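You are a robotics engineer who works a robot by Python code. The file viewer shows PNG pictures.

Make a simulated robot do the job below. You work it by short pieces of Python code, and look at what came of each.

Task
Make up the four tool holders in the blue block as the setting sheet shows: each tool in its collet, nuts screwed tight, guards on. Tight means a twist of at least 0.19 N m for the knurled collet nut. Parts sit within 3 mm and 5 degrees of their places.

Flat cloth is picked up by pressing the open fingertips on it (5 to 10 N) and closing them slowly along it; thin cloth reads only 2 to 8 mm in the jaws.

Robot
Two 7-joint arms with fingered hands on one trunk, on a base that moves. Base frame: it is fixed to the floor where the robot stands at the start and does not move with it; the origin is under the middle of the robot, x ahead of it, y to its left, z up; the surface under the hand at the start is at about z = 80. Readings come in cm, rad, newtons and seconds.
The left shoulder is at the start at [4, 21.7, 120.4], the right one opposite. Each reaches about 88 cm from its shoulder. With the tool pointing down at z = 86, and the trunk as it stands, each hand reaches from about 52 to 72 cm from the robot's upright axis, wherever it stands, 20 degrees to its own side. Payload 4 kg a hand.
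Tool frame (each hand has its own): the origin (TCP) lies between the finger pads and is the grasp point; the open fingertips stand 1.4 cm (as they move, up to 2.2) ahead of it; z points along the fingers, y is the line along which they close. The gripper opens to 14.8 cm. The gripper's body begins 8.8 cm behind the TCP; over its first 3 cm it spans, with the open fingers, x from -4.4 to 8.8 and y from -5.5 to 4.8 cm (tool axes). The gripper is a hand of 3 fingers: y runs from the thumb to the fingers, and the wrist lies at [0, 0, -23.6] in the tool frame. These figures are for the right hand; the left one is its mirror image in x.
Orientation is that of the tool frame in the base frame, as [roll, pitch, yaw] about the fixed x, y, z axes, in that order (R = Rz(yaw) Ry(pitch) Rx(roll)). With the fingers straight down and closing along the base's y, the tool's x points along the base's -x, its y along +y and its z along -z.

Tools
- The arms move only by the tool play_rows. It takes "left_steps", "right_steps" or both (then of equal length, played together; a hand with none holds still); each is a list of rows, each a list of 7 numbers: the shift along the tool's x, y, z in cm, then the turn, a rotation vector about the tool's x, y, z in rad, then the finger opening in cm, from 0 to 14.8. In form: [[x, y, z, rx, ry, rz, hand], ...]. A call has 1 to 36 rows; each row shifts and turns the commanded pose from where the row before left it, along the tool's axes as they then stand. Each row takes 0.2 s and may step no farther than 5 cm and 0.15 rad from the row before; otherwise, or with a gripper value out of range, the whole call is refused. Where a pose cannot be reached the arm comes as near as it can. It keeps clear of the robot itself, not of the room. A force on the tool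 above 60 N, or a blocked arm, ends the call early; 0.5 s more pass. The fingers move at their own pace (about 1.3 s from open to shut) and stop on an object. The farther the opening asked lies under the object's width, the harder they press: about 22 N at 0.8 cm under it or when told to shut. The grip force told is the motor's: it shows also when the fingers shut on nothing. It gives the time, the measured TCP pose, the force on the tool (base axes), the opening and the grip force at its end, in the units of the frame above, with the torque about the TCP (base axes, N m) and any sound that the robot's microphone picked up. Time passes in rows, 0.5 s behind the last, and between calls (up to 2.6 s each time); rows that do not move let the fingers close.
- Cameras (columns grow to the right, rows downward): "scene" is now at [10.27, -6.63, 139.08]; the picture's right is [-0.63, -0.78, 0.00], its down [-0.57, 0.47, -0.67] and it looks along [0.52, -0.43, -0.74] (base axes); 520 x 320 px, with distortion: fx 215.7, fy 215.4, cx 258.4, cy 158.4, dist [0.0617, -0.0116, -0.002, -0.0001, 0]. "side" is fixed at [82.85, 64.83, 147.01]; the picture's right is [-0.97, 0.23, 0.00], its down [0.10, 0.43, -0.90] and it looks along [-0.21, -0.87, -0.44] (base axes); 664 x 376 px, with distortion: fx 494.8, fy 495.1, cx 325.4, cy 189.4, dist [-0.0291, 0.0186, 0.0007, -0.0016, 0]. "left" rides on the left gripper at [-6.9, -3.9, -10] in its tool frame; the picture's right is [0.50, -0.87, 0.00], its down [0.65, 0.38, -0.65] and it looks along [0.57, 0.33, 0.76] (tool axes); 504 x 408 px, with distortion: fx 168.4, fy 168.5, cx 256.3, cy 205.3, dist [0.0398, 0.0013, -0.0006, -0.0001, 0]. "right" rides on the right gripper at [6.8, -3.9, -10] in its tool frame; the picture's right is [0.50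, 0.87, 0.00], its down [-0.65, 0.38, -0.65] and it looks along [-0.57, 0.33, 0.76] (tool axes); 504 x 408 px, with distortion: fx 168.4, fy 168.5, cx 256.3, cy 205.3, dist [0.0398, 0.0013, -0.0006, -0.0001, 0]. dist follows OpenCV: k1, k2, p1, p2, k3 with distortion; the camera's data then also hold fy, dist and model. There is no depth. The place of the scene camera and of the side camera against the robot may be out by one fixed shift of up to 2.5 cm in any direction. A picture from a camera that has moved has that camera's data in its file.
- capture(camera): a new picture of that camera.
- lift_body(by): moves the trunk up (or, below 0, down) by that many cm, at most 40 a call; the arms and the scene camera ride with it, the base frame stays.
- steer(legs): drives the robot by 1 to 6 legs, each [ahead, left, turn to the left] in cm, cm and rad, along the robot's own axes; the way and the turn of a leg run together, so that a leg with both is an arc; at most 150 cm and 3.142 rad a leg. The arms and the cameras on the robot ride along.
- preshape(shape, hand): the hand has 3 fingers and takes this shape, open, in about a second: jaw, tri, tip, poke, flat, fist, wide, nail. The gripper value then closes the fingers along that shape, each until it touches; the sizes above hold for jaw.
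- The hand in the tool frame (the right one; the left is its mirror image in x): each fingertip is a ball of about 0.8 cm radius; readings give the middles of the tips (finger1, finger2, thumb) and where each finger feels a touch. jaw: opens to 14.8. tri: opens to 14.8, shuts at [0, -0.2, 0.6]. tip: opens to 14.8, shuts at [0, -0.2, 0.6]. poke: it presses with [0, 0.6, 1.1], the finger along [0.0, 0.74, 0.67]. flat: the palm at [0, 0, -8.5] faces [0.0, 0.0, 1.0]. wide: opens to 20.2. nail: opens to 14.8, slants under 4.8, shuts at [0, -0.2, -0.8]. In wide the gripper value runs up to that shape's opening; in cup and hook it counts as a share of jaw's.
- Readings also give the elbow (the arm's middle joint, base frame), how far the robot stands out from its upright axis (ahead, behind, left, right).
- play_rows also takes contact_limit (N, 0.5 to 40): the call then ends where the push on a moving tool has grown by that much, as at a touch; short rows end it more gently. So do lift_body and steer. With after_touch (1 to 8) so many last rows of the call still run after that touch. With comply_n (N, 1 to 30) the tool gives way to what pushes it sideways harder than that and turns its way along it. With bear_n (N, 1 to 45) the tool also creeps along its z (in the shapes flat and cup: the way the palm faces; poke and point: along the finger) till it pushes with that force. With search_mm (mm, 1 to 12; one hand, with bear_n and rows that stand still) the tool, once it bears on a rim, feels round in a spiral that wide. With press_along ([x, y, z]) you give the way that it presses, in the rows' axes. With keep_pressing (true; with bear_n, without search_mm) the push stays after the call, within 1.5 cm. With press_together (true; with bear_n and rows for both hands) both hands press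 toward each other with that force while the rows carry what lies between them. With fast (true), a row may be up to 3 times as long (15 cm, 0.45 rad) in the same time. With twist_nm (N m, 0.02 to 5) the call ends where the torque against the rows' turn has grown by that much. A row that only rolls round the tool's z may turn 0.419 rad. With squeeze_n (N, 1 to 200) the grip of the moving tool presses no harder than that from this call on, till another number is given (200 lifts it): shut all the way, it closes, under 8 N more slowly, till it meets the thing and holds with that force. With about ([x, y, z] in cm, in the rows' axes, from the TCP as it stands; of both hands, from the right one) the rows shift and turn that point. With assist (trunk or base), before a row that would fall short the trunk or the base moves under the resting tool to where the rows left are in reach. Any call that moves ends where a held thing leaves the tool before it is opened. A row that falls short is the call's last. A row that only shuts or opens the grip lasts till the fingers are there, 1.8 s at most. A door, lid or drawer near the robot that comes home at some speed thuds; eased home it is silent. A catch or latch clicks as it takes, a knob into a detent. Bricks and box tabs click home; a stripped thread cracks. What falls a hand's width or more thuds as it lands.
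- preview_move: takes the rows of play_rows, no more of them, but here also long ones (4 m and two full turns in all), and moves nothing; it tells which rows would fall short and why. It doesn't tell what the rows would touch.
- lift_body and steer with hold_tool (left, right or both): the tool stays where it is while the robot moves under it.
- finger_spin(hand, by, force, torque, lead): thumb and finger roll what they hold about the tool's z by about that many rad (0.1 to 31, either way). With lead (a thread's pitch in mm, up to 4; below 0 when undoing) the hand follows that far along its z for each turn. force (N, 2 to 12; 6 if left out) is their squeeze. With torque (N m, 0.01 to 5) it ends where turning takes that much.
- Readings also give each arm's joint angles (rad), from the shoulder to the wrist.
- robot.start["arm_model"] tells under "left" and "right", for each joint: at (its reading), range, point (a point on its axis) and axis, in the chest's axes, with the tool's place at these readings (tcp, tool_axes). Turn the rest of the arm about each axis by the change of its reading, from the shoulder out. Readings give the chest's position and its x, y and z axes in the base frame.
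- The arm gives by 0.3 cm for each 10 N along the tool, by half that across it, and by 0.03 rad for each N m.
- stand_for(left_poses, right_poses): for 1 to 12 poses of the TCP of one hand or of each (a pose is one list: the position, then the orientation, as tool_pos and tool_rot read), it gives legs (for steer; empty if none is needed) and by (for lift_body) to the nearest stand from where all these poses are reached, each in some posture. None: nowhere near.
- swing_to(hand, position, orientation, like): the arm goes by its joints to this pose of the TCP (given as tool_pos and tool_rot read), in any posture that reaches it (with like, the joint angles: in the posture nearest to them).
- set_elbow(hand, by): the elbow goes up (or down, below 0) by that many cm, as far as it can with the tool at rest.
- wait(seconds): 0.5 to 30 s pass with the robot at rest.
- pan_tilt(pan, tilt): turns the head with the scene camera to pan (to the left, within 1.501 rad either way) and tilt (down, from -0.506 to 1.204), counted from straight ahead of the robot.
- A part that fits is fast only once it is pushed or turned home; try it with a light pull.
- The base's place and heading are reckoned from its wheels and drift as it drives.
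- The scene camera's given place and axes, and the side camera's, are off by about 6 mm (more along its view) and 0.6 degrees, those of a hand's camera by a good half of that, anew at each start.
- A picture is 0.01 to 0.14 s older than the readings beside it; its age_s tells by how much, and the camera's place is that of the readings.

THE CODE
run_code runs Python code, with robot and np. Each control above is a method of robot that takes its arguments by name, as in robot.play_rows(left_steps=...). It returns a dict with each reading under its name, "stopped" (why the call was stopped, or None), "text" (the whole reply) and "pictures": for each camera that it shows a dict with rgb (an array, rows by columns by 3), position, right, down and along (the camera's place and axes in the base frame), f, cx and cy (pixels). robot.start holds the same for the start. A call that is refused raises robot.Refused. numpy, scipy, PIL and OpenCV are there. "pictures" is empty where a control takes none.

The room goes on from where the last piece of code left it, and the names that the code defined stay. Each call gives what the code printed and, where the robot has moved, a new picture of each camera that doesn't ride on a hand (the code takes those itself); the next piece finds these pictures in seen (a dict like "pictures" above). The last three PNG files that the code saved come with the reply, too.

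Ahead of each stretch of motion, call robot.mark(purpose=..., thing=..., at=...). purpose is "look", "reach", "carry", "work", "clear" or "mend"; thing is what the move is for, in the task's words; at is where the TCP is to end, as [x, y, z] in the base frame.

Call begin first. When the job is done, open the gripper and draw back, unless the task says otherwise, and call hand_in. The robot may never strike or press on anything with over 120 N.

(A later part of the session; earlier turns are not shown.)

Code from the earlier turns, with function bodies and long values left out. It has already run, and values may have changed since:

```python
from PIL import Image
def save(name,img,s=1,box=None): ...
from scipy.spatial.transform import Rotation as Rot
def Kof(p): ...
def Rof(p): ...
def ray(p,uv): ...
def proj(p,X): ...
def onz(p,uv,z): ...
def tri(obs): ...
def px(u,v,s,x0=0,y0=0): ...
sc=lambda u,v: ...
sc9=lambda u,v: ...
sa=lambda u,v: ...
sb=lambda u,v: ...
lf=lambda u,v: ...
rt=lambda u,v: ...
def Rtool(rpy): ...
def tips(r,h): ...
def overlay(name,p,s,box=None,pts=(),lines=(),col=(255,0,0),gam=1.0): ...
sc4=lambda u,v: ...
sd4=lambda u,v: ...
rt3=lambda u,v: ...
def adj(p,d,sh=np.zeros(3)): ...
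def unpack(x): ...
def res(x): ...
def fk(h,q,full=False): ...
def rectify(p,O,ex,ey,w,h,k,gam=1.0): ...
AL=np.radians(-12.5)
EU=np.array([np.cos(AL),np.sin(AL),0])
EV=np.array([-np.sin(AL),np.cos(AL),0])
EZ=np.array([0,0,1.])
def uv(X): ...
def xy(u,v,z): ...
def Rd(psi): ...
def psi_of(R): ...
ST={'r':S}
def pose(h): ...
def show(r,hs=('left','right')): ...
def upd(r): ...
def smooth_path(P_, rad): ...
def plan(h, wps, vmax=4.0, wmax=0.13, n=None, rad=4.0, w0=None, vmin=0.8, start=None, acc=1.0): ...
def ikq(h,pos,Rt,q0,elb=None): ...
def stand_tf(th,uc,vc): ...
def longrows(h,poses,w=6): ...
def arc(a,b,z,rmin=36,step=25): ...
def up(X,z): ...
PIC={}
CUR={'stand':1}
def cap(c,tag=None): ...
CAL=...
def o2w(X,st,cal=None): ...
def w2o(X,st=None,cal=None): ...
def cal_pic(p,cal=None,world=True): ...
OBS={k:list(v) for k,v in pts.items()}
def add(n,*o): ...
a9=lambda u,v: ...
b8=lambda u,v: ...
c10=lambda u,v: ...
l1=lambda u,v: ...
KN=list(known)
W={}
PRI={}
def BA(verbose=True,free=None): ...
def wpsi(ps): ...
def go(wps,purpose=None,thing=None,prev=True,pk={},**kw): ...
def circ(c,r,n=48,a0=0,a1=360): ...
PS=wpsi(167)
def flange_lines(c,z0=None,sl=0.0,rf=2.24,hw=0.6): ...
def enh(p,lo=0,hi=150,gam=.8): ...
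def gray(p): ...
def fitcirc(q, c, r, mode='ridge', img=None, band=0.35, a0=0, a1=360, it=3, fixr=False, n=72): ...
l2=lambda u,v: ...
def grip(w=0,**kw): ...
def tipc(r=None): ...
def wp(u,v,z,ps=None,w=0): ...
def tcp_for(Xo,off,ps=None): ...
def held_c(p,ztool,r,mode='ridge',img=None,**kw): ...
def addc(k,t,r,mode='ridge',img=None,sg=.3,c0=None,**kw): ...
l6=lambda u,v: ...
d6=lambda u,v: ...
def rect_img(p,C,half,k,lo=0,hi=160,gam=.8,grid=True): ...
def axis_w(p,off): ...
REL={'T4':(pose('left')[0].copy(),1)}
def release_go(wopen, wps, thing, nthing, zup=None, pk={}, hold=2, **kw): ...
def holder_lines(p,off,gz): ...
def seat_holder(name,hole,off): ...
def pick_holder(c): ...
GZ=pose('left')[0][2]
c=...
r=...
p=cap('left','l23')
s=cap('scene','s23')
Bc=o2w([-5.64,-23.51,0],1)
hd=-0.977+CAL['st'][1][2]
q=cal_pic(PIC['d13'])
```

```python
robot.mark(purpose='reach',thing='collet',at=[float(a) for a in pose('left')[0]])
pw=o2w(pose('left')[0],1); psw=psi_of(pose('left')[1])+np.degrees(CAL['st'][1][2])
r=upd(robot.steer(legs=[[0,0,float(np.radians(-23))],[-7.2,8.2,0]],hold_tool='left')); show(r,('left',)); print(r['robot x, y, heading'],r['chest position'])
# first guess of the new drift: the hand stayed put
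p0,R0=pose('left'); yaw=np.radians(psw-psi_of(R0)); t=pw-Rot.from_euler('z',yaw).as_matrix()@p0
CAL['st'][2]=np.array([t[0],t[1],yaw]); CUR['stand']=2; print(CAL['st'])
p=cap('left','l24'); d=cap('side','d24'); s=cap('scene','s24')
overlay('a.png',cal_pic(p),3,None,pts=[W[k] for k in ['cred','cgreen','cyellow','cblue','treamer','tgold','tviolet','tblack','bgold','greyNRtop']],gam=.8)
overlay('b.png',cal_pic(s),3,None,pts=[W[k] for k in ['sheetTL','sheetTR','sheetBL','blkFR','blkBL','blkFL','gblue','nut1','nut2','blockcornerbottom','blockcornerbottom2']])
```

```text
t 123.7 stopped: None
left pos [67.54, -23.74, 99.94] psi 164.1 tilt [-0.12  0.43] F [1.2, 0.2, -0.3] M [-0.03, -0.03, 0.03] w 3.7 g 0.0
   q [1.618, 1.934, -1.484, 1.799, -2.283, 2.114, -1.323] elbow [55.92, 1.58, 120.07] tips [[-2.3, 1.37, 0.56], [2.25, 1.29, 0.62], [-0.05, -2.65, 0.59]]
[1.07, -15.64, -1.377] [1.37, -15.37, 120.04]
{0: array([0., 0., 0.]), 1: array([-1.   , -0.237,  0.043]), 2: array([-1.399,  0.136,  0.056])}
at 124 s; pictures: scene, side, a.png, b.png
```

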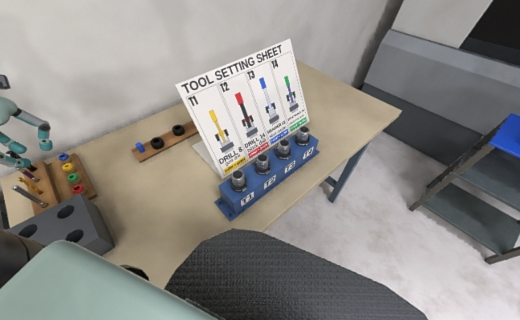

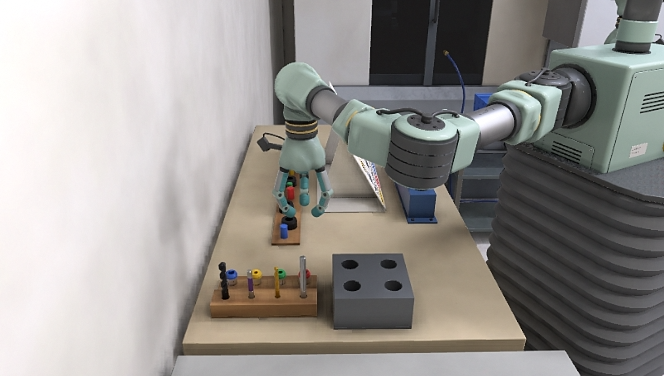

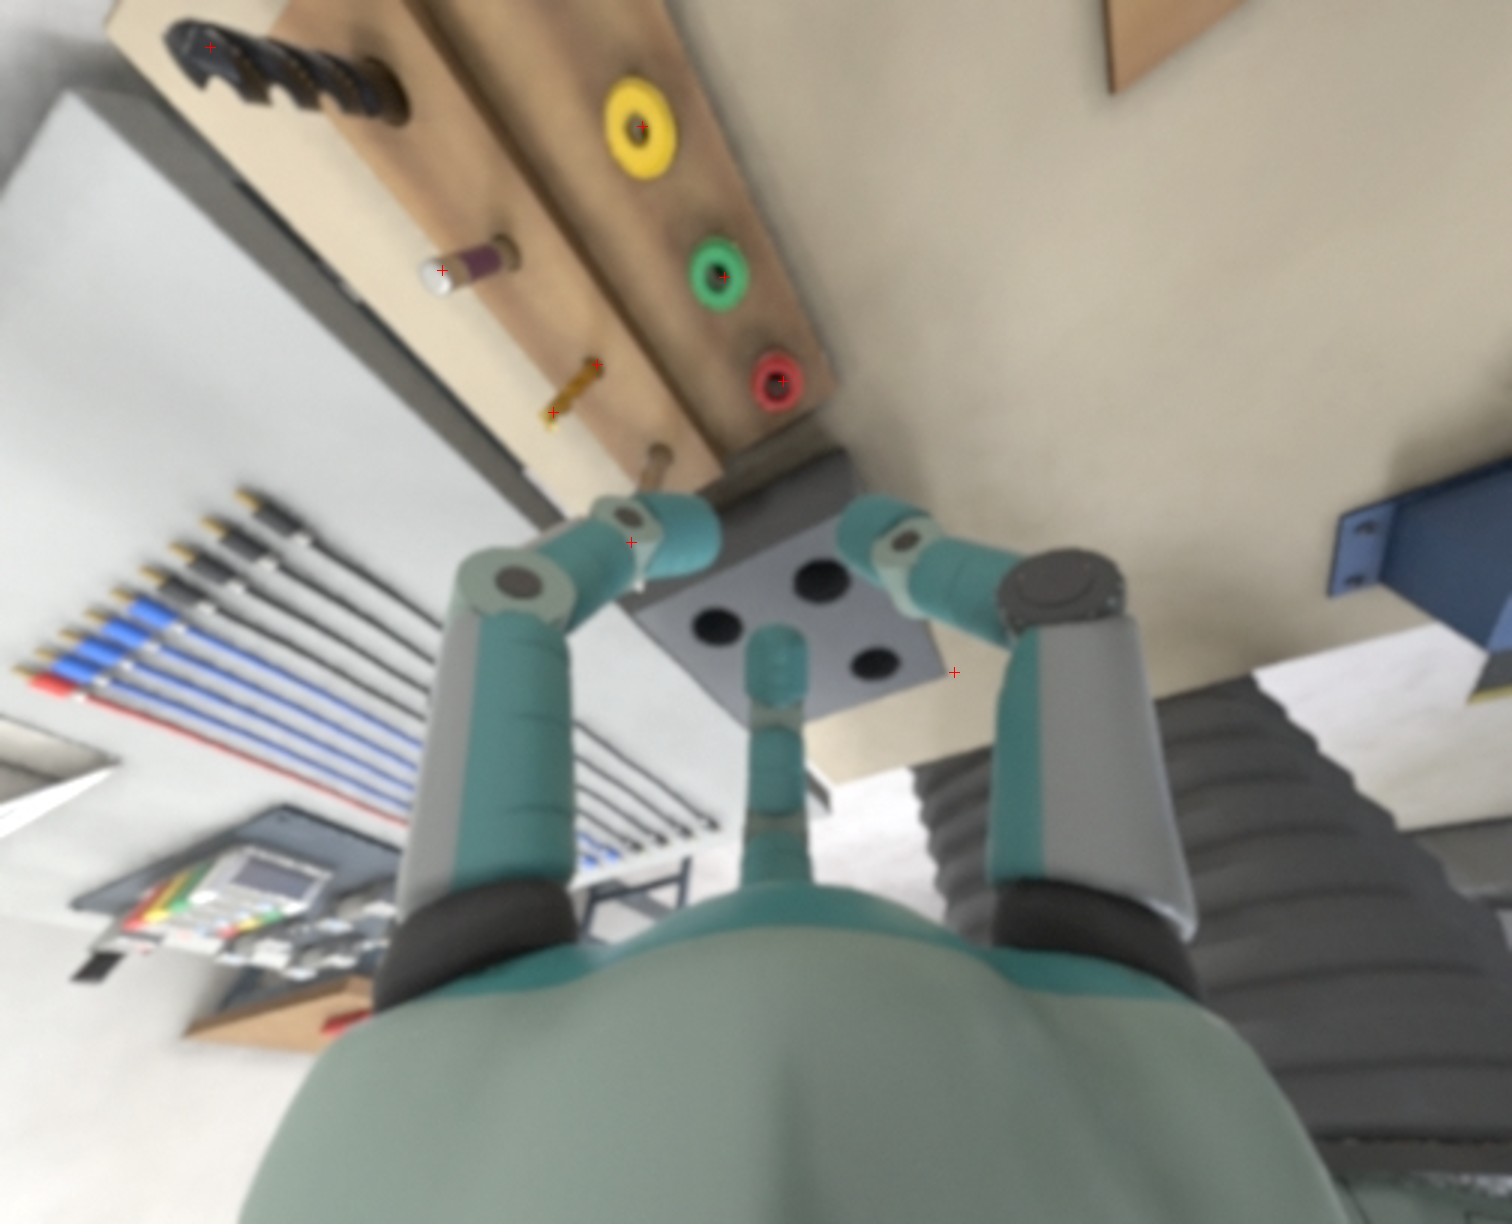

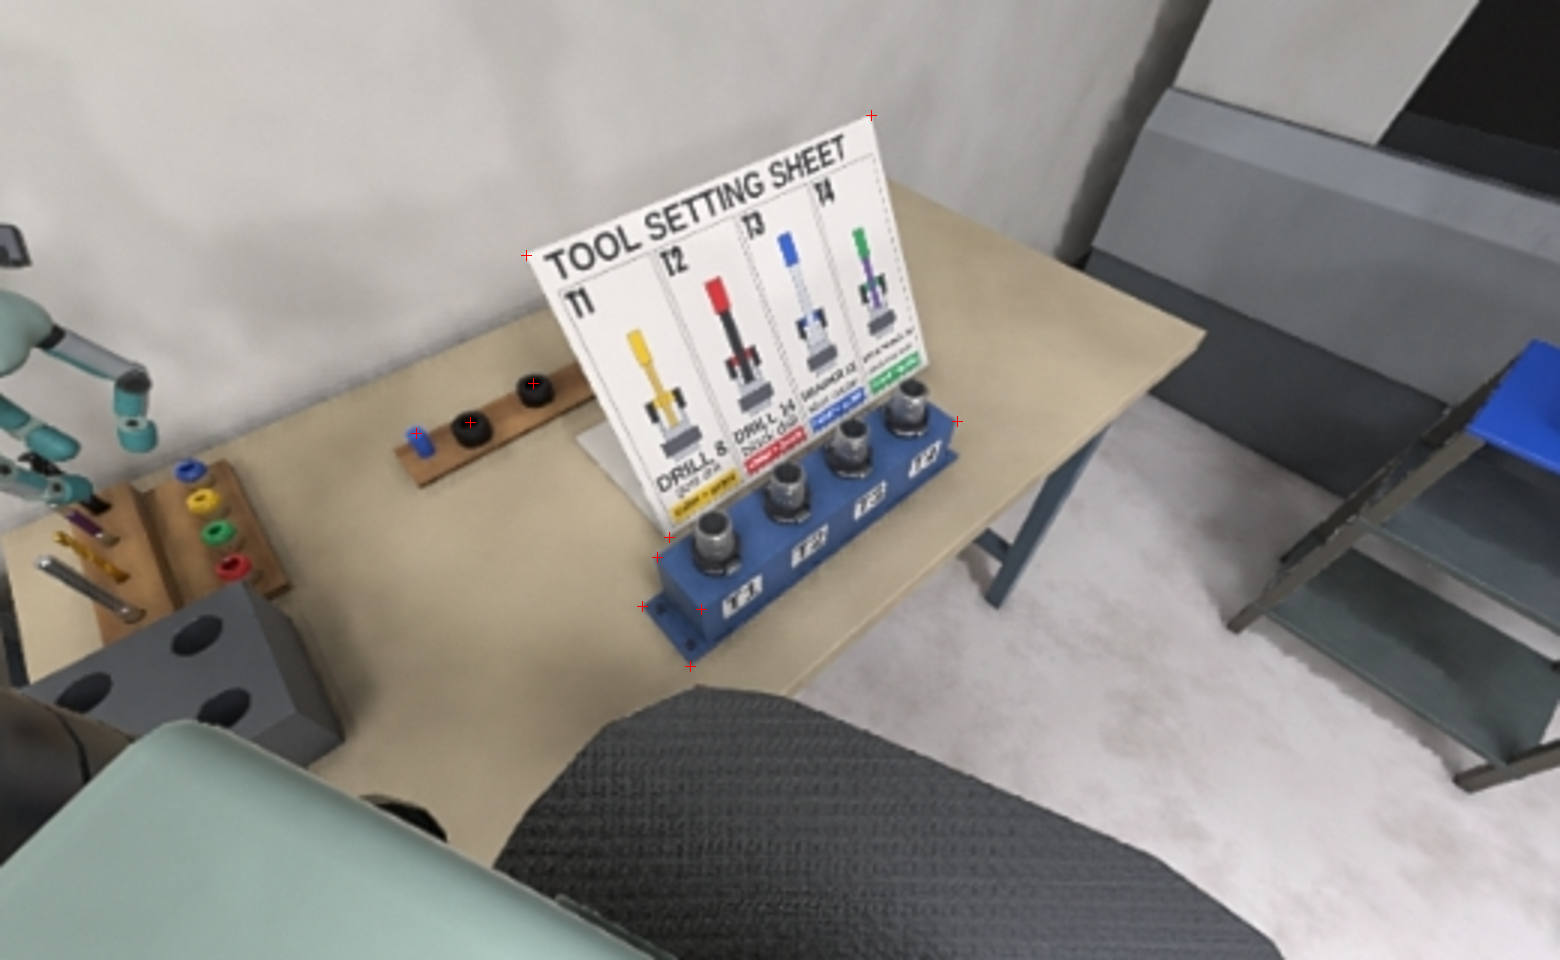

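```python
def colimg(p,name):
    a=p['rgb'].astype(float); R_,G_,B_=a[...,0],a[...,1],a[...,2]
    return {'red':R_-G_,'green':G_-R_,'yellow':(R_+G_)/2-B_,'blue':B_-R_}[name]
for t in ['l23','l24']:
    for cn in ['red','green','yellow']: addc('c'+cn,t,1.15,'in',colimg(PIC[t],cn),band=.45,sg=.5)
addc('cred','l15',1.15,'in',colimg(PIC['l15'],'red'),band=.45,sg=.5)
l23=lambda u,v:(PIC['l23'],px(u,v,3)); l24=lambda u,v:(PIC['l24'],px(u,v,3)); s24=lambda u,v:(PIC['s24'],px(u,v,3)); l15=lambda u,v:(PIC['l15'],px(u,v,3)); l19=lambda u,v:(PIC['l19'],px(u,v,3))
add('tviolet',l23(435,268),l24(437,275)); add('treamer',l15(404,293),l19(634,102),s24(44,565)); add('greyNRtop',l23(948,675),l24(947,676))
add('sheetTL',s24(527,254)); add('sheetTR',s24(871,115)); add('blkFR',s24(956,421)); add('blkBL',s24(657,557)); add('blockcornerbottom',s24(691,664),l24(1328,598),l23(1332,596)); add('blockcornerbottom2',s24(643,605),l24(1338,514),l23(1342,513))
add('gblue',s24(416,434)); add('nut1',s24(470,423)); add('nut2',s24(534,384)); add('stripcorner',s24(422,486),l24(1112,92),l23(1116,86))
add('greyFRtop',l19(1061,153),l15(829,295),b8(604,490),sa(829,175)); add('greyFLtop',l19(649,429),l15(515,500))
add('cblue',s24(188,467)); 
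PRI['cz']=lambda cal,X:np.array([X[k][2]-X['cred'][2] for k in ['cgreen','cyellow','cblue']])/.03
BA(False)
for k in ['cred','cgreen','cyellow','cblue','treamer','tgold','tviolet','tblack','greyFRtop','greyFLtop','T1','T4','sheetTL','nut1','nut2']: print(k,uv(W[k]).round(2),w2o(W[k]).round(2),np.array([proj(cal_pic(o[0]),W[k])[0]-o[1] for o in OBS[k]]).round(1).tolist())
Bc=o2w([1.07,-15.64,0],2); hd=-1.377+CAL['st'][2][2]; print('base',uv(Bc),np.degrees(AL-hd))
overlay('a.png',cal_pic(PIC['d13']),5,(150,0,330,280),gam=1.3)
overlay('b.png',cal_pic(PIC['d13']),14,(210,255,320,310),gam=.9)
q=cal_pic(PIC['d13']); s=cal_pic(PIC['s24'])
for a,b in [((268,5),(1180,5)),((274,115),(1062,250))]:
    o1,d1=ray(q,a); o2,d2=ray(s,px(*b,3)); t=np.linalg.solve(np.array([d1[:2],-d2[:2]]).T,(o2-o1)[:2]); print(uv(o1+t[0]*d1),uv(o2+t[1]*d2))
```

```text
cred l23 [41.8  -4.96 83.04] 1.274 0.026 72
cgreen l23 [46.96 -4.97 83.21] 1.208 0.021 72
cyellow l23 [52.03 -4.94 83.22] 1.235 0.022 72
cred l24 [41.58 -4.73 83.04] 1.281 0.023 72
cgreen l24 [46.71 -4.73 83.21] 1.228 0.018 72
cyellow l24 [51.79 -4.69 83.22] 1.25 0.019 72
cred l15 [41.6  -4.87 83.04] 1.249 0.001 72
{'sh': array([ 0.969,  0.669, -0.908]), 'scene': array([ 0.452,  0.304, -0.246, -0.013,  0.001, -0.004]), 'side': array([ 0.658,  0.224,  0.191, -0.007, -0.001, -0.007]), 'left': array([-0.309, -0.165, -0.245,  0.001, -0.004, -0.002]), 'right': array([ 0.075,  0.098, -0.25 ,  0.006,  0.003,  0.006]), 'st': {0: array([0., 0., 0.]), 1: array([-0.994, -0.206,  0.042]), 2: array([-1.234, -0.1  ,  0.055])}}
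cred [41.64 -4.88 82.99] [ 67.66 -23.62  82.99] [[-1.2, 0.0], [-0.2, -0.0], [-0.1, 0.7], [0.2, 0.2], [0.0, 1.1], [-0.1, 1.1], [0.3, -0.6]]
cgreen [46.91 -4.93 82.99] [ 72.72 -25.09  82.99] [[0.3, 0.1], [-1.2, 0.0], [0.2, 0.2], [-0.1, 0.0]]
cyellow [52.03 -4.88 83.  ] [ 77.67 -26.42  83.  ] [[0.4, 0.0], [-0.1, 0.2], [0.1, 0.2], [-0.1, -0.1]]
cblue [57.24 -4.82 83.  ] [ 82.7  -27.77  83.  ] [[-0.9, 0.1], [0.0, 0.1], [-0.4, 0.5], [0.2, -0.0], [0.5, 0.6]]
treamer [41.58  2.67 91.9 ] [ 69.64 -16.34  91.9 ] [[-0.8, -0.7], [0.3, 0.2], [0.5, -0.3], [-0.2, 0.1], [-0.4, -0.5]]
tgold [46.88  2.59 89.43] [ 74.72 -17.84  89.43] [[0.0, -0.3], [0.1, 0.1]]
tviolet [52.08  2.64 88.79] [ 79.74 -19.2   88.79] [[-0.1, -0.6], [-0.0, 0.2], [0.2, 0.0], [-0.1, -0.0]]
tblack [57.29  2.62 90.5 ] [ 84.75 -20.62  90.5 ] [[-0.0, 0.1], [-0.0, -0.0]]
greyFRtop [35.51 -6.22 86.76] [ 61.4  -23.26  86.76] [[-0.2, -0.1], [0.2, 0.1], [0.1, -0.5], [0.4, 0.0]]
greyFLtop [35.57  8.48 86.92] [65.42 -9.12 86.92] [[-0.5, 0.1], [0.3, -0.1], [-0.1, -0.1], [0.9, -0.3]]
T1 [ 11.16 -38.6   86.72] [ 29.22 -47.88  86.72] [[0.0, 0.1], [-0.1, -0.4], [0.2, 0.1], [-0.4, 0.2], [-0.4, 0.2]]
T4 [ 11.18 -64.    86.71] [ 22.4  -72.35  86.71] [[0.1, -0.2], [-0.3, 0.1], [-0.2, 0.1], [-0.0, 0.1], [0.0, -0.2]]
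sheetTL [ 35.15 -38.38 105.62] [ 52.38 -54.13 105.62] [[0.2, 0.2], [-0.3, -1.5], [-0.0, 0.1], [-0.1, 0.3]]
nut1 [ 46.32 -29.43  82.19] [ 65.55 -48.52  82.19] [[-0.1, -0.2], [0.2, 0.4], [0.0, 0.2], [0.2, -0.1], [0.1, -0.2]]
nut2 [ 47.63 -38.07  82.14] [ 64.49 -57.2   82.14] [[-0.2, -0.1], [0.1, 0.1], [0.1, 0.1], [-0.0, -0.1]]
base [-24.639 -15.137   0.   ] 63.26324006407655
[  69.546 -231.622  113.403] [  69.546 -231.622   78.113]
[  67.043 -214.729   50.281] [  67.043 -214.729   18.16 ]
at 124 s; pictures: a.png, b.png
```

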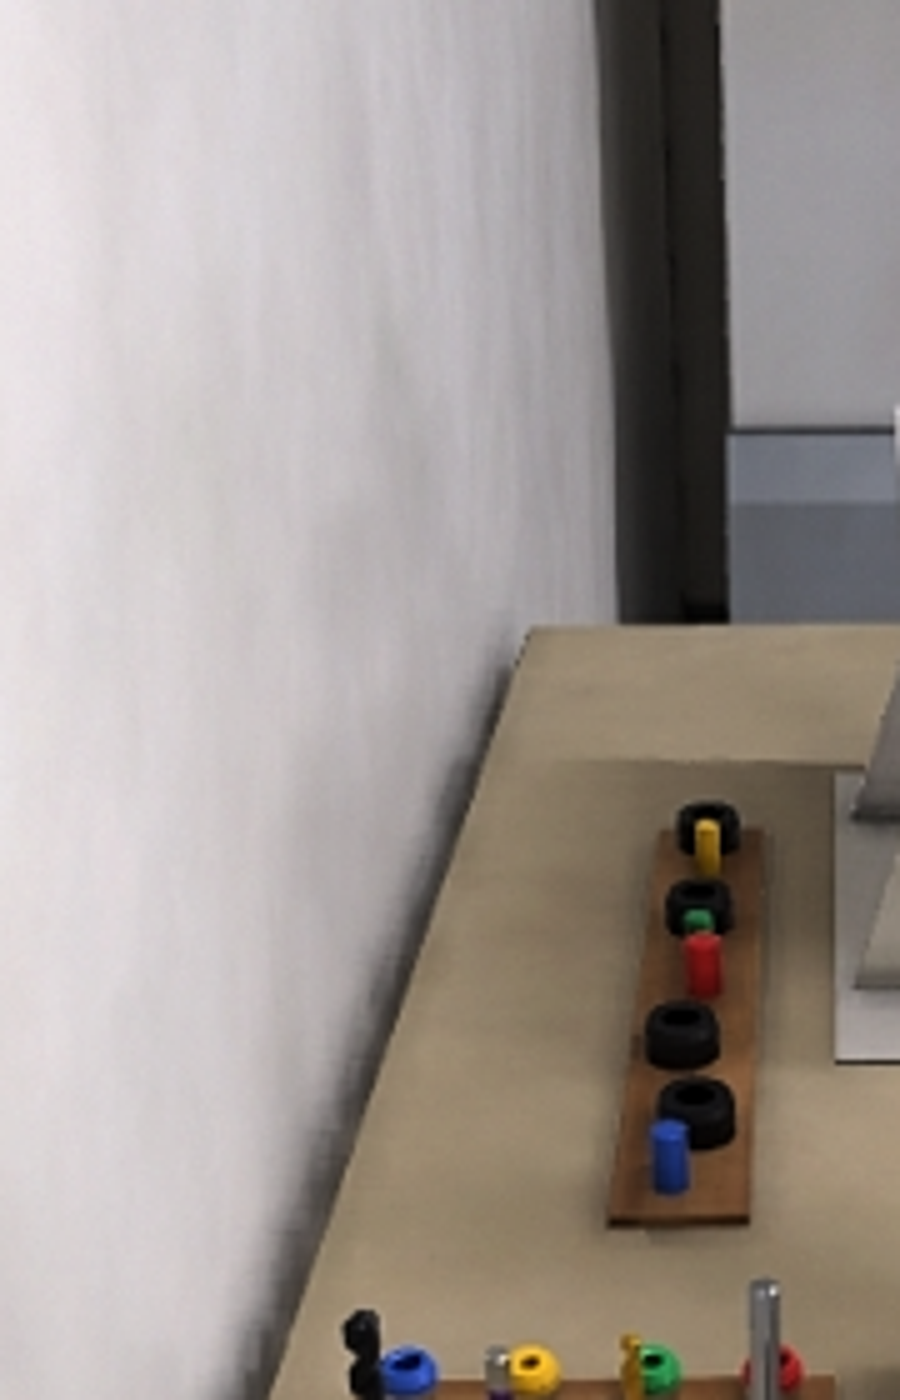

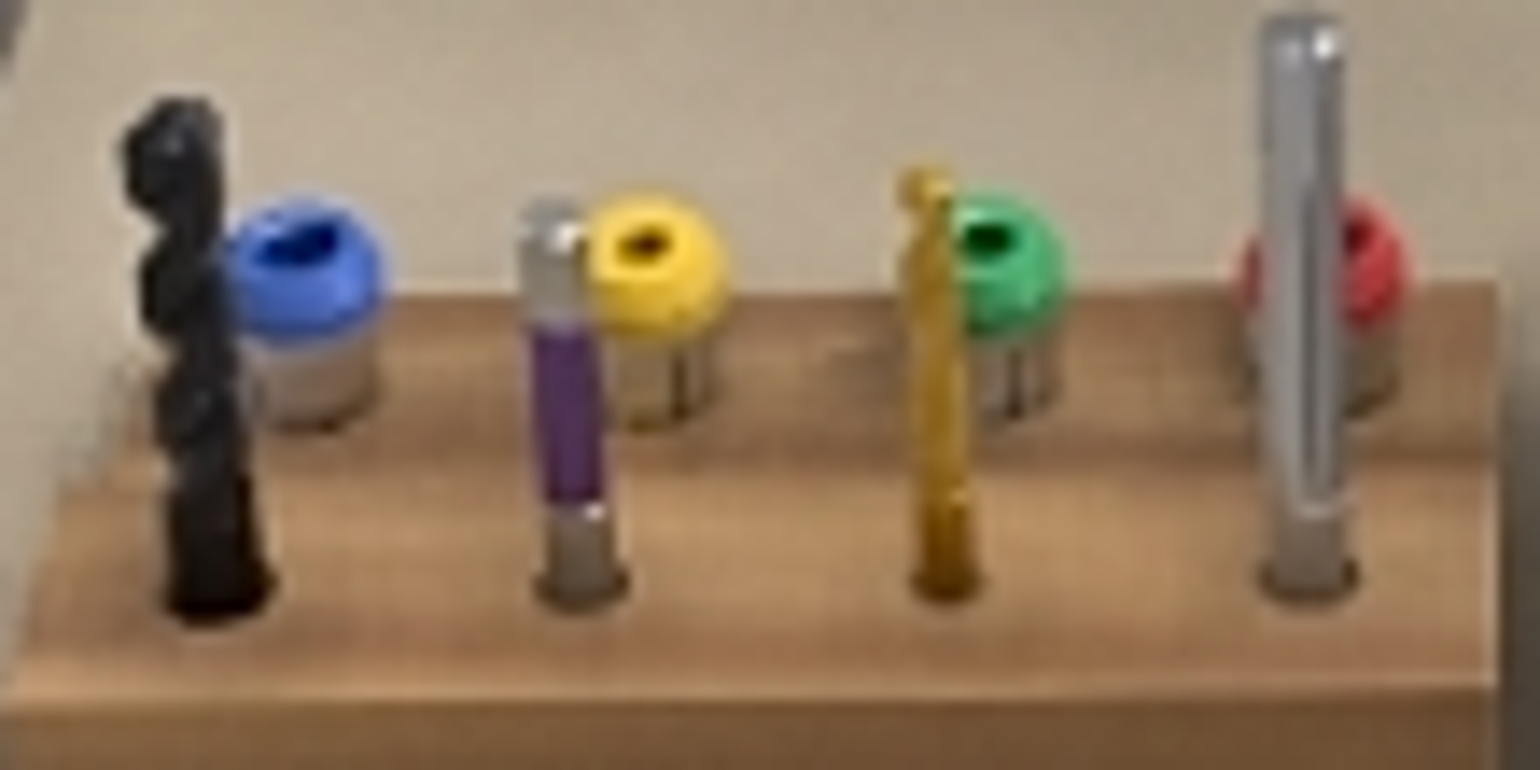

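```python
PS=wpsi(167); EVo=w2o(EV)-w2o([0,0,0]); EUo=w2o(EU)-w2o([0,0,0])
C=w2o(W['cgreen'])
r=go([(C[0],C[1],94,PS,3.4),(C[0],C[1],87.5,PS,3.4)],'reach','collet',pk=dict(w0=3.7,vmax=2.6,rad=4))
p=cap('left','l25'); d=cap('side','d25')
q=cal_pic(p)
for cn in ['green','yellow','red']:
    c,r_,e,n=fitcirc(q,W['c'+cn],1.2,'in',img=colimg(p,cn),band=.4); print(cn,w2o(c),r_,e,n)
def tipsw(r=None): return o2w(tips(r or ST['r'],'left'),CUR['stand'])
def ball(q,X,r=.8):
    v=X-q['position']; v/=np.linalg.norm(v); a=np.cross(v,EZ); a/=np.linalg.norm(a); b=np.cross(v,a); t=np.linspace(0,2*np.pi,30)[:,None]; return X+r*(np.cos(t)*a+np.sin(t)*b)
overlay('a.png',q,5,(120,30,400,260),lines=[ball(q,X) for X in tipsw()]+[circ(W['cgreen'],1.2)],gam=.8)
q=cal_pic(d); overlay('b.png',q,14,(240,215,325,300),lines=[ball(q,X) for X in tipsw()]+[circ(W['cgreen'],1.2)],gam=.8)
```

```text
8 rows
t 125.9 stopped: None
left pos [72.75, -25.1, 87.37] psi 163.9 tilt [-0.06 -0.02] F [0.1, 0.0, -0.1] M [0.03, 0.0, -0.01] w 3.44 g 0.2
   q [1.712, 1.819, -1.962, 1.517, -2.054, 1.569, -1.225] elbow [57.52, -2.47, 118.03] tips [[-2.13, 1.29, 0.55], [2.22, 1.25, 0.62], [-0.05, -2.52, 0.63]]
   left joints allow a turn about the tool's z of : [1.745, -4.712]
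green [ 72.645 -25.028  82.995] 1.2721373060869674 0.04480335853609947 72
yellow [ 77.584 -26.388  82.997] 1.2609522953304806 0.016566168552010218 72
red [ 67.795 -23.622  82.994] 1.4067594053292725 0.10909922239910871 72
at 126 s; pictures: scene, side, a.png, b.png
```

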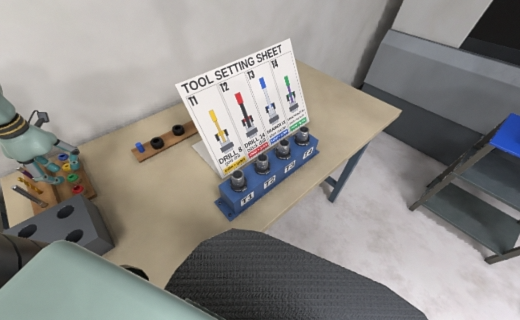

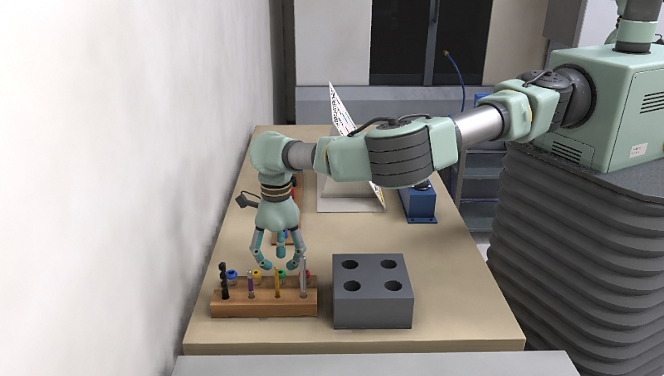

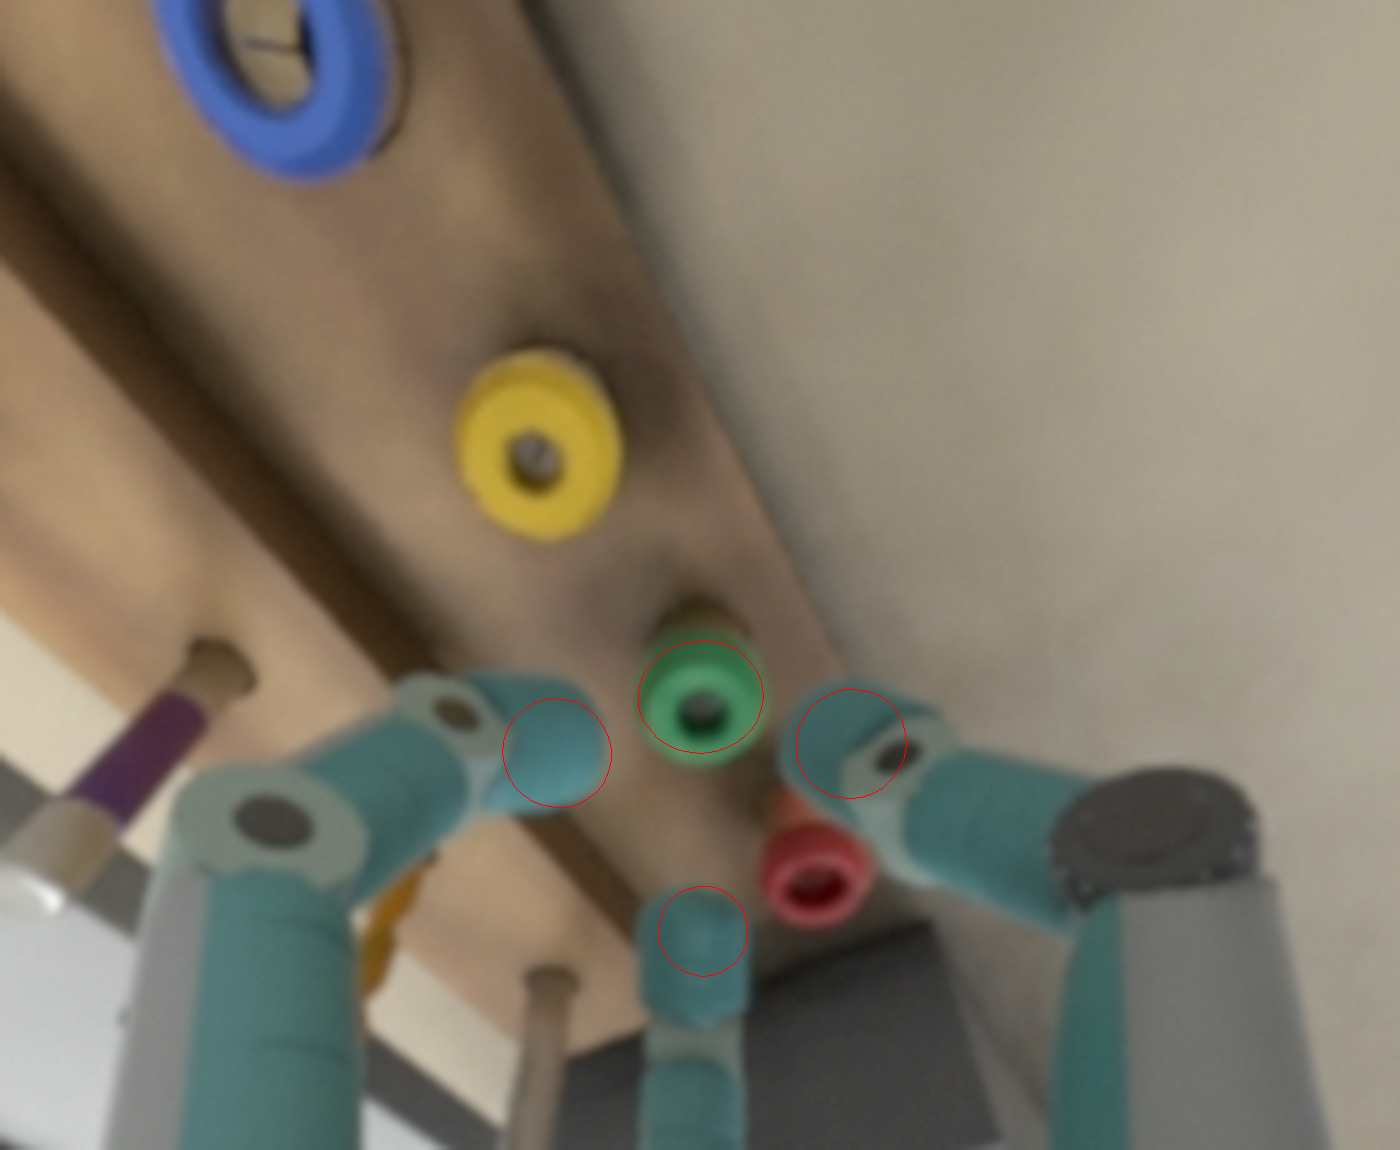

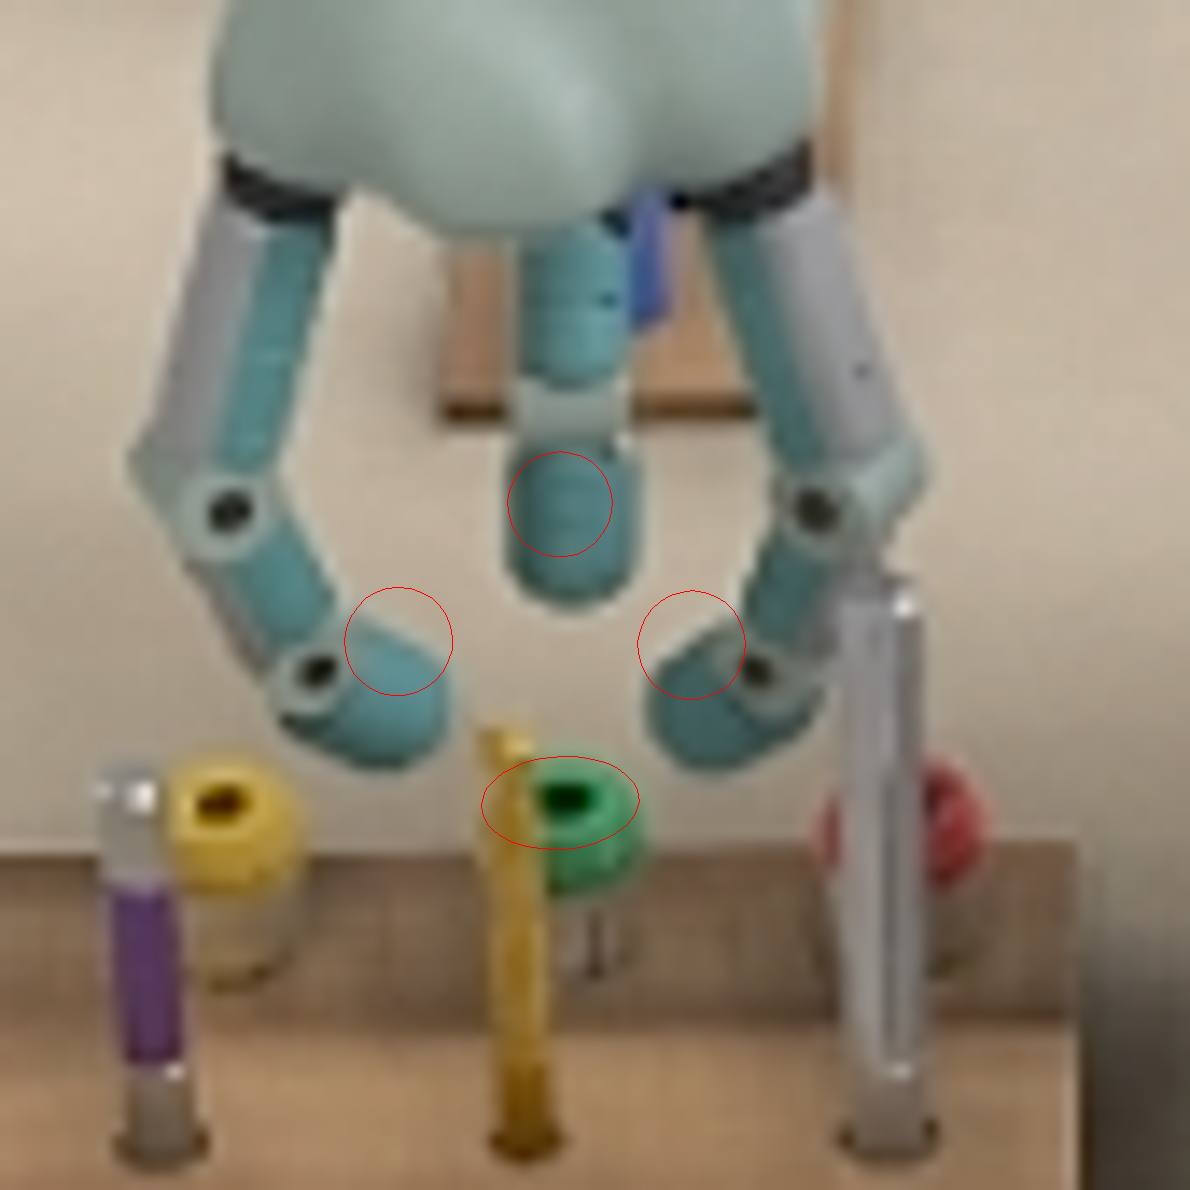

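```python
BORE={'red':.7,'green':.5,'yellow':.4,'blue':.6}
for cn in ['red','green','yellow']:
    k='c'+cn; OBS[k]=[o for o in OBS[k] if o[0]['cam']!='left']
    for t in ['l23','l24','l25']+(['l15'] if cn=='red' else []):
        addc(k,t,BORE[cn],'out',colimg(PIC[t],cn),band=.35,sg=.5,c0=W[k]+.5*EZ)
d25=lambda u,v:(PIC['d25'],px(u,v,14,240,215))
add('cgreen',d25(565,799)); add('cyellow',d25(222,803))
tt=tips(ST['r'],'left'); print([uv(o2w(x,2)).round(1) for x in tt])
KN.append((tt[0],[d25(386,709)],2,.6)); KN.append((tt[1],[d25(710,709)],2,.6)); KN.append((tt[2],[d25(572,545)],2,.6))
PRI['tab']=lambda cal,X:np.array([X['blockcornerbottom'][2]-X['greyNRbot'][2]])/.1
# a picture-wide pose noise is not modelled, so keep the close views loose
BA(False)
for k in ['cred','cgreen','cyellow','cblue','treamer','tgold','tviolet','tblack','greyFRtop','H_nearL','T1','T4','sheetTL','nut1','nut2','blockcornerbottom']: print(k,uv(W[k]).round(2),w2o(W[k]).round(2),np.array([proj(cal_pic(o[0]),W[k])[0]-o[1] for o in OBS[k]]).round(1).tolist())
for e in KN: print([np.round(proj(cal_pic(p_),e[0] if len(e)<3 else o2w(e[0],e[2]))[0]-u_,1) for p_,u_ in e[1]])
```

```text
cred l23 [41.83 -4.96 83.49] 0.568 0.021 72
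cred l24 [41.79 -5.02 83.49] 0.594 0.032 72
cred l25 [41.86 -4.93 83.49] 0.609 0.026 72
cred l15 [41.62 -4.83 83.49] 0.677 0.016 72
cgreen l23 [46.95 -4.91 83.49] 0.447 0.018 72
cgreen l24 [46.93 -4.92 83.49] 0.462 0.018 72
cgreen l25 [46.89 -4.94 83.49] 0.468 0.017 72
cyellow l23 [52.06 -4.88 83.5 ] 0.383 0.01 72
cyellow l24 [52.05 -4.86 83.5 ] 0.407 0.016 72
cyellow l25 [51.94 -4.87 83.5 ] 0.418 0.001 72
[array([49.1, -3.7, 86.8]), array([44.7, -3.7, 86.8]), array([47. , -7.5, 86.7])]
{'sh': array([ 0.998,  0.63 , -0.731]), 'scene': array([ 0.539,  0.62 , -0.275, -0.007, -0.   , -0.002]), 'side': array([ 0.903,  0.11 ,  0.259, -0.006, -0.003, -0.   ]), 'left': array([-0.273, -0.085, -0.511,  0.   , -0.004, -0.002]), 'right': array([ 0.102,  0.096, -0.403,  0.002,  0.001,  0.004]), 'st': {0: array([0., 0., 0.]), 1: array([-0.993, -0.195,  0.042]), 2: array([-1.213, -0.068,  0.055])}}
cred [41.72 -4.94 83.53] [ 67.7  -23.72  83.53] [[-1.4, -0.2], [-0.2, -0.3], [-0.0, 1.1], [-0.1, 0.0], [0.0, 0.9], [-0.4, 0.9], [0.2, 0.1], [0.3, -0.5]]
cgreen [46.94 -4.96 83.53] [ 72.72 -25.15  83.53] [[0.0, 0.1], [-1.0, -0.1], [0.2, 0.5], [0.3, 0.3], [-0.2, -0.8], [-0.1, 0.1]]
cyellow [52.12 -4.93 83.54] [ 77.72 -26.51  83.54] [[0.2, -0.1], [-0.1, 0.1], [0.2, 0.5], [0.4, 0.2], [-0.4, -1.9], [0.1, 0.1]]
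cblue [57.29 -4.94 83.53] [ 82.7  -27.92  83.53] [[-0.9, 0.0], [0.1, 0.1], [-0.5, 0.6], [0.2, -0.0], [0.3, 0.4]]
treamer [41.64  2.57 92.22] [ 69.65 -16.47  92.22] [[-0.6, -0.6], [0.3, 0.6], [0.3, -0.1], [-0.0, -0.0], [-0.3, -0.6]]
tgold [46.93  2.49 89.87] [ 74.72 -17.97  89.87] [[0.0, -0.3], [0.1, 0.1]]
tviolet [52.13  2.47 89.22] [ 79.72 -19.39  89.22] [[0.2, -0.5], [0.0, 0.2], [-0.0, -0.0], [-0.0, 0.1]]
tblack [57.32  2.51 91.02] [ 84.73 -20.75  91.02] [[-0.0, 0.1], [-0.0, -0.1]]
greyFRtop [35.59 -6.28 87.09] [ 61.43 -23.36  87.09] [[-0.0, -0.2], [0.0, 0.2], [0.0, -0.4], [0.4, 0.3]]
H_nearL [24.27  4.6  92.15] [53.47 -9.83 92.15] [[-0.5, -0.6], [0.3, 0.2], [0.4, 0.0], [0.1, 0.4], [0.1, -0.2], [0.2, -0.0], [-0.6, -0.2], [-0.1, 0.4]]
T1 [ 11.21 -38.62  86.94] [ 29.25 -47.94  86.94] [[-0.1, 0.1], [-0.1, -0.4], [0.1, 0.1], [-0.4, 0.2], [-0.4, 0.3]]
T4 [ 11.23 -64.07  86.94] [ 22.41 -72.46  86.94] [[0.1, -0.2], [-0.4, 0.2], [-0.1, -0.0], [-0.0, 0.2], [-0.1, -0.2]]
sheetTL [ 35.06 -38.41 105.99] [ 52.27 -54.16 105.99] [[0.2, 0.2], [-0.3, -1.5], [-0.1, 0.1], [-0.0, 0.3]]
nut1 [ 46.36 -29.5   82.64] [ 65.55 -48.63  82.64] [[-0.1, -0.1], [0.3, 0.5], [-0.1, 0.4], [0.2, -0.0], [0.0, -0.2]]
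nut2 [ 47.68 -38.14  82.62] [ 64.5  -57.31  82.62] [[-0.2, -0.1], [0.1, 0.1], [0.1, 0.1], [-0.0, -0.2]]
blockcornerbottom [  7.15 -31.86  79.92] [ 27.16 -40.34  79.92] [[-0.2, -0.1], [0.3, -0.8], [-0.7, -0.3], [0.2, -0.4], [-0.3, 0.2], [-0.1, 0.4], [0.4, -0.5], [0.4, -0.0]]
[array([-1.5, -1.1])]
[array([-2.8, -0.8]), array([ 1.4, -0.2]), array([ 1.5, -2.1])]
[array([-1. ,  0.5]), array([-4.6,  0.2])]
[array([5.3, 2.2])]
[array([ 0.3, -0.8]), array([-5.3,  1.8])]
[array([ 1.8, -0.8]), array([ 0.4, -0.9]), array([-0.6, -1.4])]
[array([2.5, 2.1])]
[array([ 1.2, -2.6])]
[array([-1. , -2.5])]
[array([-0.6, -0.8])]
at 126 s; pictures: none, as the robot has not moved
```

```python
def find_collet(p,cn,z=83.6,c0=None):
    q=cal_pic(p); c0=np.array(W['c'+cn] if c0 is None else c0,float); c0[2]=z
    c,r_,e,n=fitcirc(q,c0,BORE[cn],'out',img=colimg(p,cn),band=.35); print('bore',cn,w2o(c),round(r_,2),round(e,3)); return w2o(c)
def pick_collet(c,ps):
    Tt=tcp_for(c,[0,0],ps)
    r=go([(Tt[0],Tt[1],85.5,ps,3.3),(Tt[0],Tt[1],83.55,ps,3.3)],'reach','collet',pk=dict(vmax=1.0,rad=.8,vmin=.5,acc=.4),contact_limit=5)
    if r is None or r['stopped']: return None
    r=upd(robot.play_rows(left_steps=[[0,0,0,0,0,0,0]]*3,squeeze_n=10)); show(r,('left',)); print(tipc()); return r
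c=find_collet(PIC['l25'],'green')
r=pick_collet(c,PS)
GZ=pose('left')[0][2]
p=cap('left','l26'); d=cap('side','d26'); find_collet(p,'green')
A=overlay(None,cal_pic(p),7,(205,130,315,240),gam=.8); B=overlay(None,cal_pic(d),14,(255,245,310,300),gam=.8)
def side_by(name,*ims):
    im=Image.new('RGB',(sum(i.width for i in ims),max(i.height for i in ims))); x=0
    for i in ims: im.paste(i,(x,0)); x+=i.width
    im.save(name)
side_by('a.png',A,B)
```

```text
bore green [ 72.681 -25.136  83.6  ] 0.47 0.017
6 rows
t 128.0 stopped: None
left pos [72.54, -25.07, 83.74] psi 163.8 tilt [-0.06 -0.02] F [-0.3, 0.0, 0.8] M [0.04, -0.02, 0.0] w 3.34 g 0.1
   q [1.763, 1.787, -2.129, 1.48, -1.983, 1.417, -1.169] elbow [57.97, -3.75, 117.3] tips [[-2.06, 1.11, 0.62], [2.05, 1.24, 0.63], [-0.05, -2.52, 0.63]]
   left joints allow a turn about the tool's z of : [1.745, -4.538]
t 129.3 stopped: None
left pos [72.51, -25.11, 83.71] psi 163.8 tilt [-0.06 -0.02] F [-0.3, -2.3, 0.5] M [0.0, 0.04, -0.04] w 2.07 g 6.6
   q [1.763, 1.787, -2.129, 1.48, -1.981, 1.415, -1.168] elbow [57.97, -3.75, 117.3] tips [[-1.67, 1.1, 0.59], [1.56, 0.8, 0.55], [0.0, -1.8, 0.62]]
   left_mean force : [-0.27, -0.51, 0.25]
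   left_touch : [[-1.12, 0.68, 0.6], [1.02, 0.52, 0.49], [-0.05, -1.29, 0.56]]
   right_mean force : [-0.02, 0.24, -0.2]
   left joints allow a turn about the tool's z of : [1.745, -4.538]
(array([-0.138,  0.051]), np.float64(1.856267173001405), np.float64(0.5866666666666668))
bore green [ 72.837 -25.254  83.6  ] 0.5 0.017
at 129 s; pictures: scene, side, a.png
```

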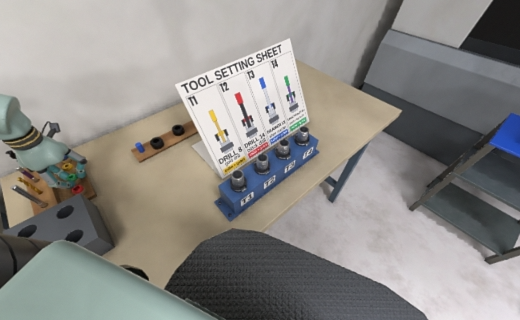

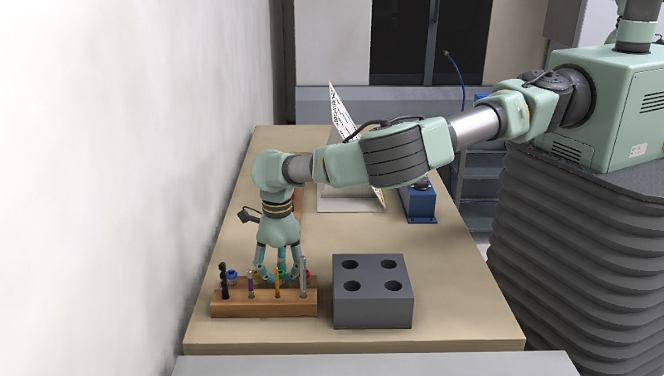

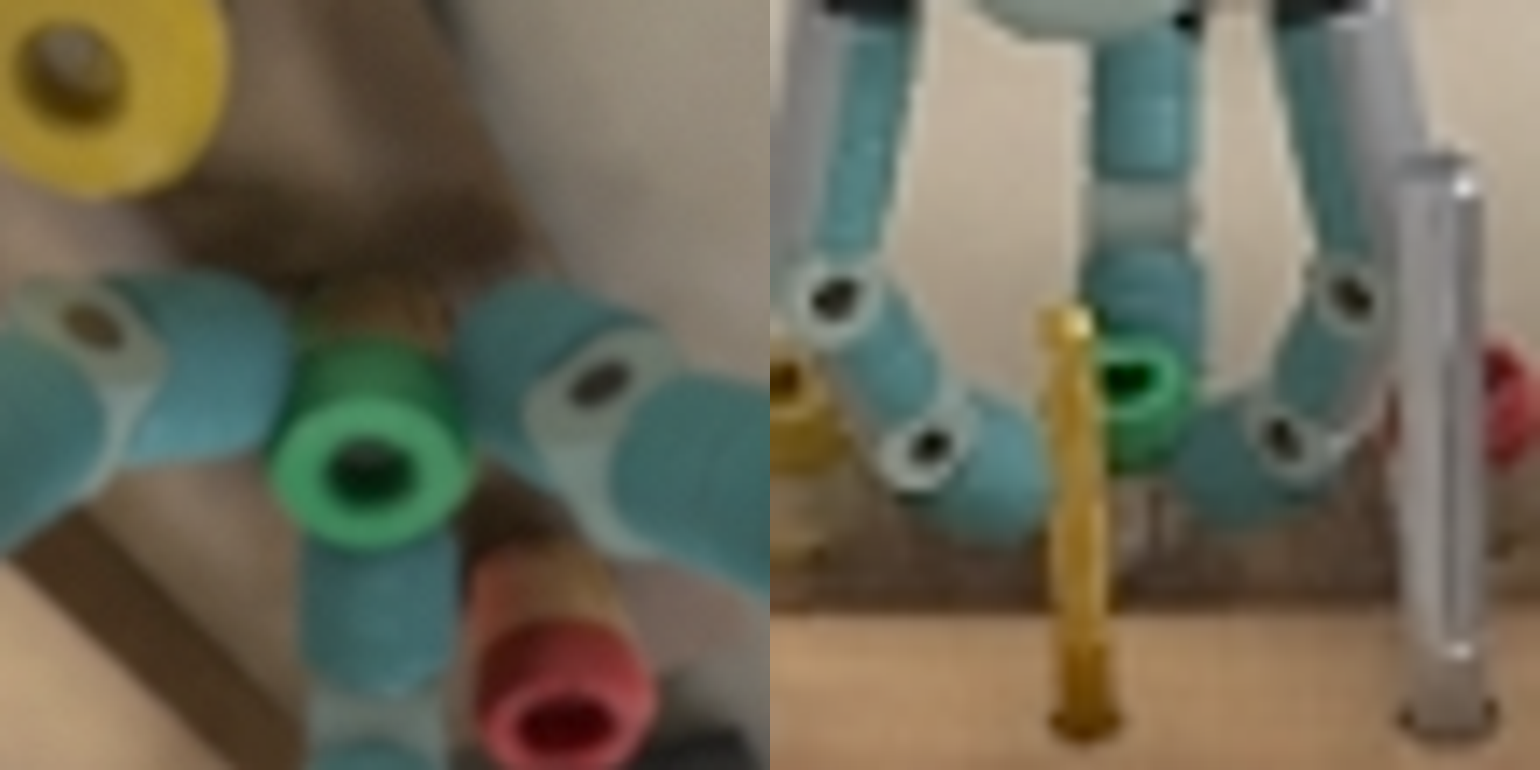

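```python
for k in ['T1','T2','T3','T4']: W['h'+k]=W[k]+(92.15-W[k][2])*EZ
def rim(p,k,z=92.15,**kw):
    q=cal_pic(p); c0=W['h'+k].copy(); c0[2]=z; c,r_,e,n=fitcirc(q,c0,1.39,band=.45,**kw); print('rim',k,w2o(c),'pred',w2o(c0),round(r_,3),round(e,3),n); return w2o(c)
Tt=tcp_for(w2o(W['hT4']),tipc()[0]); p0,_=pose('left')
r=go([(p0[0],p0[1],95,PS,0),wp(29,-18,98.5),wp(19,-34,98.5),(Tt[0],Tt[1],99.5,PS,0),(Tt[0],Tt[1],97,PS,0)],'carry','collet',pk=dict(vmax=4,rad=[5,8,8,2.5],acc=.6,vmin=.5))
p=cap('left','l27'); d=cap('side','d27'); s=cap('scene','s27'); print(tipc())
h=rim(p,'T4',a0=-150,a1=100); rim(p,'T3')
hc=held_c(p,GZ-83.45,.5,'out',colimg(p,'green')); print(hc)
q=cal_pic(p)
A=overlay(None,q,7,(190,90,330,240),gam=.8,lines=[circ(o2w(h,2),1.39)]); B=overlay(None,cal_pic(s),10,(280,95,335,160),gam=.8)
side_by('a.png',A,B)
```

```text
27 rows
t 135.8 stopped: None
left pos [22.29, -72.47, 97.02] psi 163.8 tilt [ 0.05 -0.05] F [0.0, 0.1, 0.0] M [0.0, -0.01, 0.0] w 2.09 g 10.3
   q [1.625, 0.302, -1.669, 1.182, -2.068, 1.829, -0.171] elbow [37.91, -48.4, 122.32] tips [[-1.74, 0.99, 0.61], [1.42, 0.85, 0.55], [0.0, -1.8, 0.62]]
   left_touch : [[-1.19, 0.68, 0.54], [0.95, 0.5, 0.55], [-0.1, -1.27, 0.64]]
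   left joints allow a turn about the tool's z of : [2.793, -3.491]
(array([-0.2  ,  0.013]), np.float64(1.8237486512833614), np.float64(0.5933333333333334))
rim T4 [ 22.417 -72.437  92.15 ] pred [ 22.41  -72.458  92.15 ] 1.422 0.002 68
rim T3 [ 24.664 -64.328  92.15 ] pred [ 24.69  -64.283  92.15 ] 1.531 0.053 24
(array([-0.22,  0.15,  0.26]), np.float64(0.461), 0.017, 72)
at 136 s; pictures: scene, side, a.png
```

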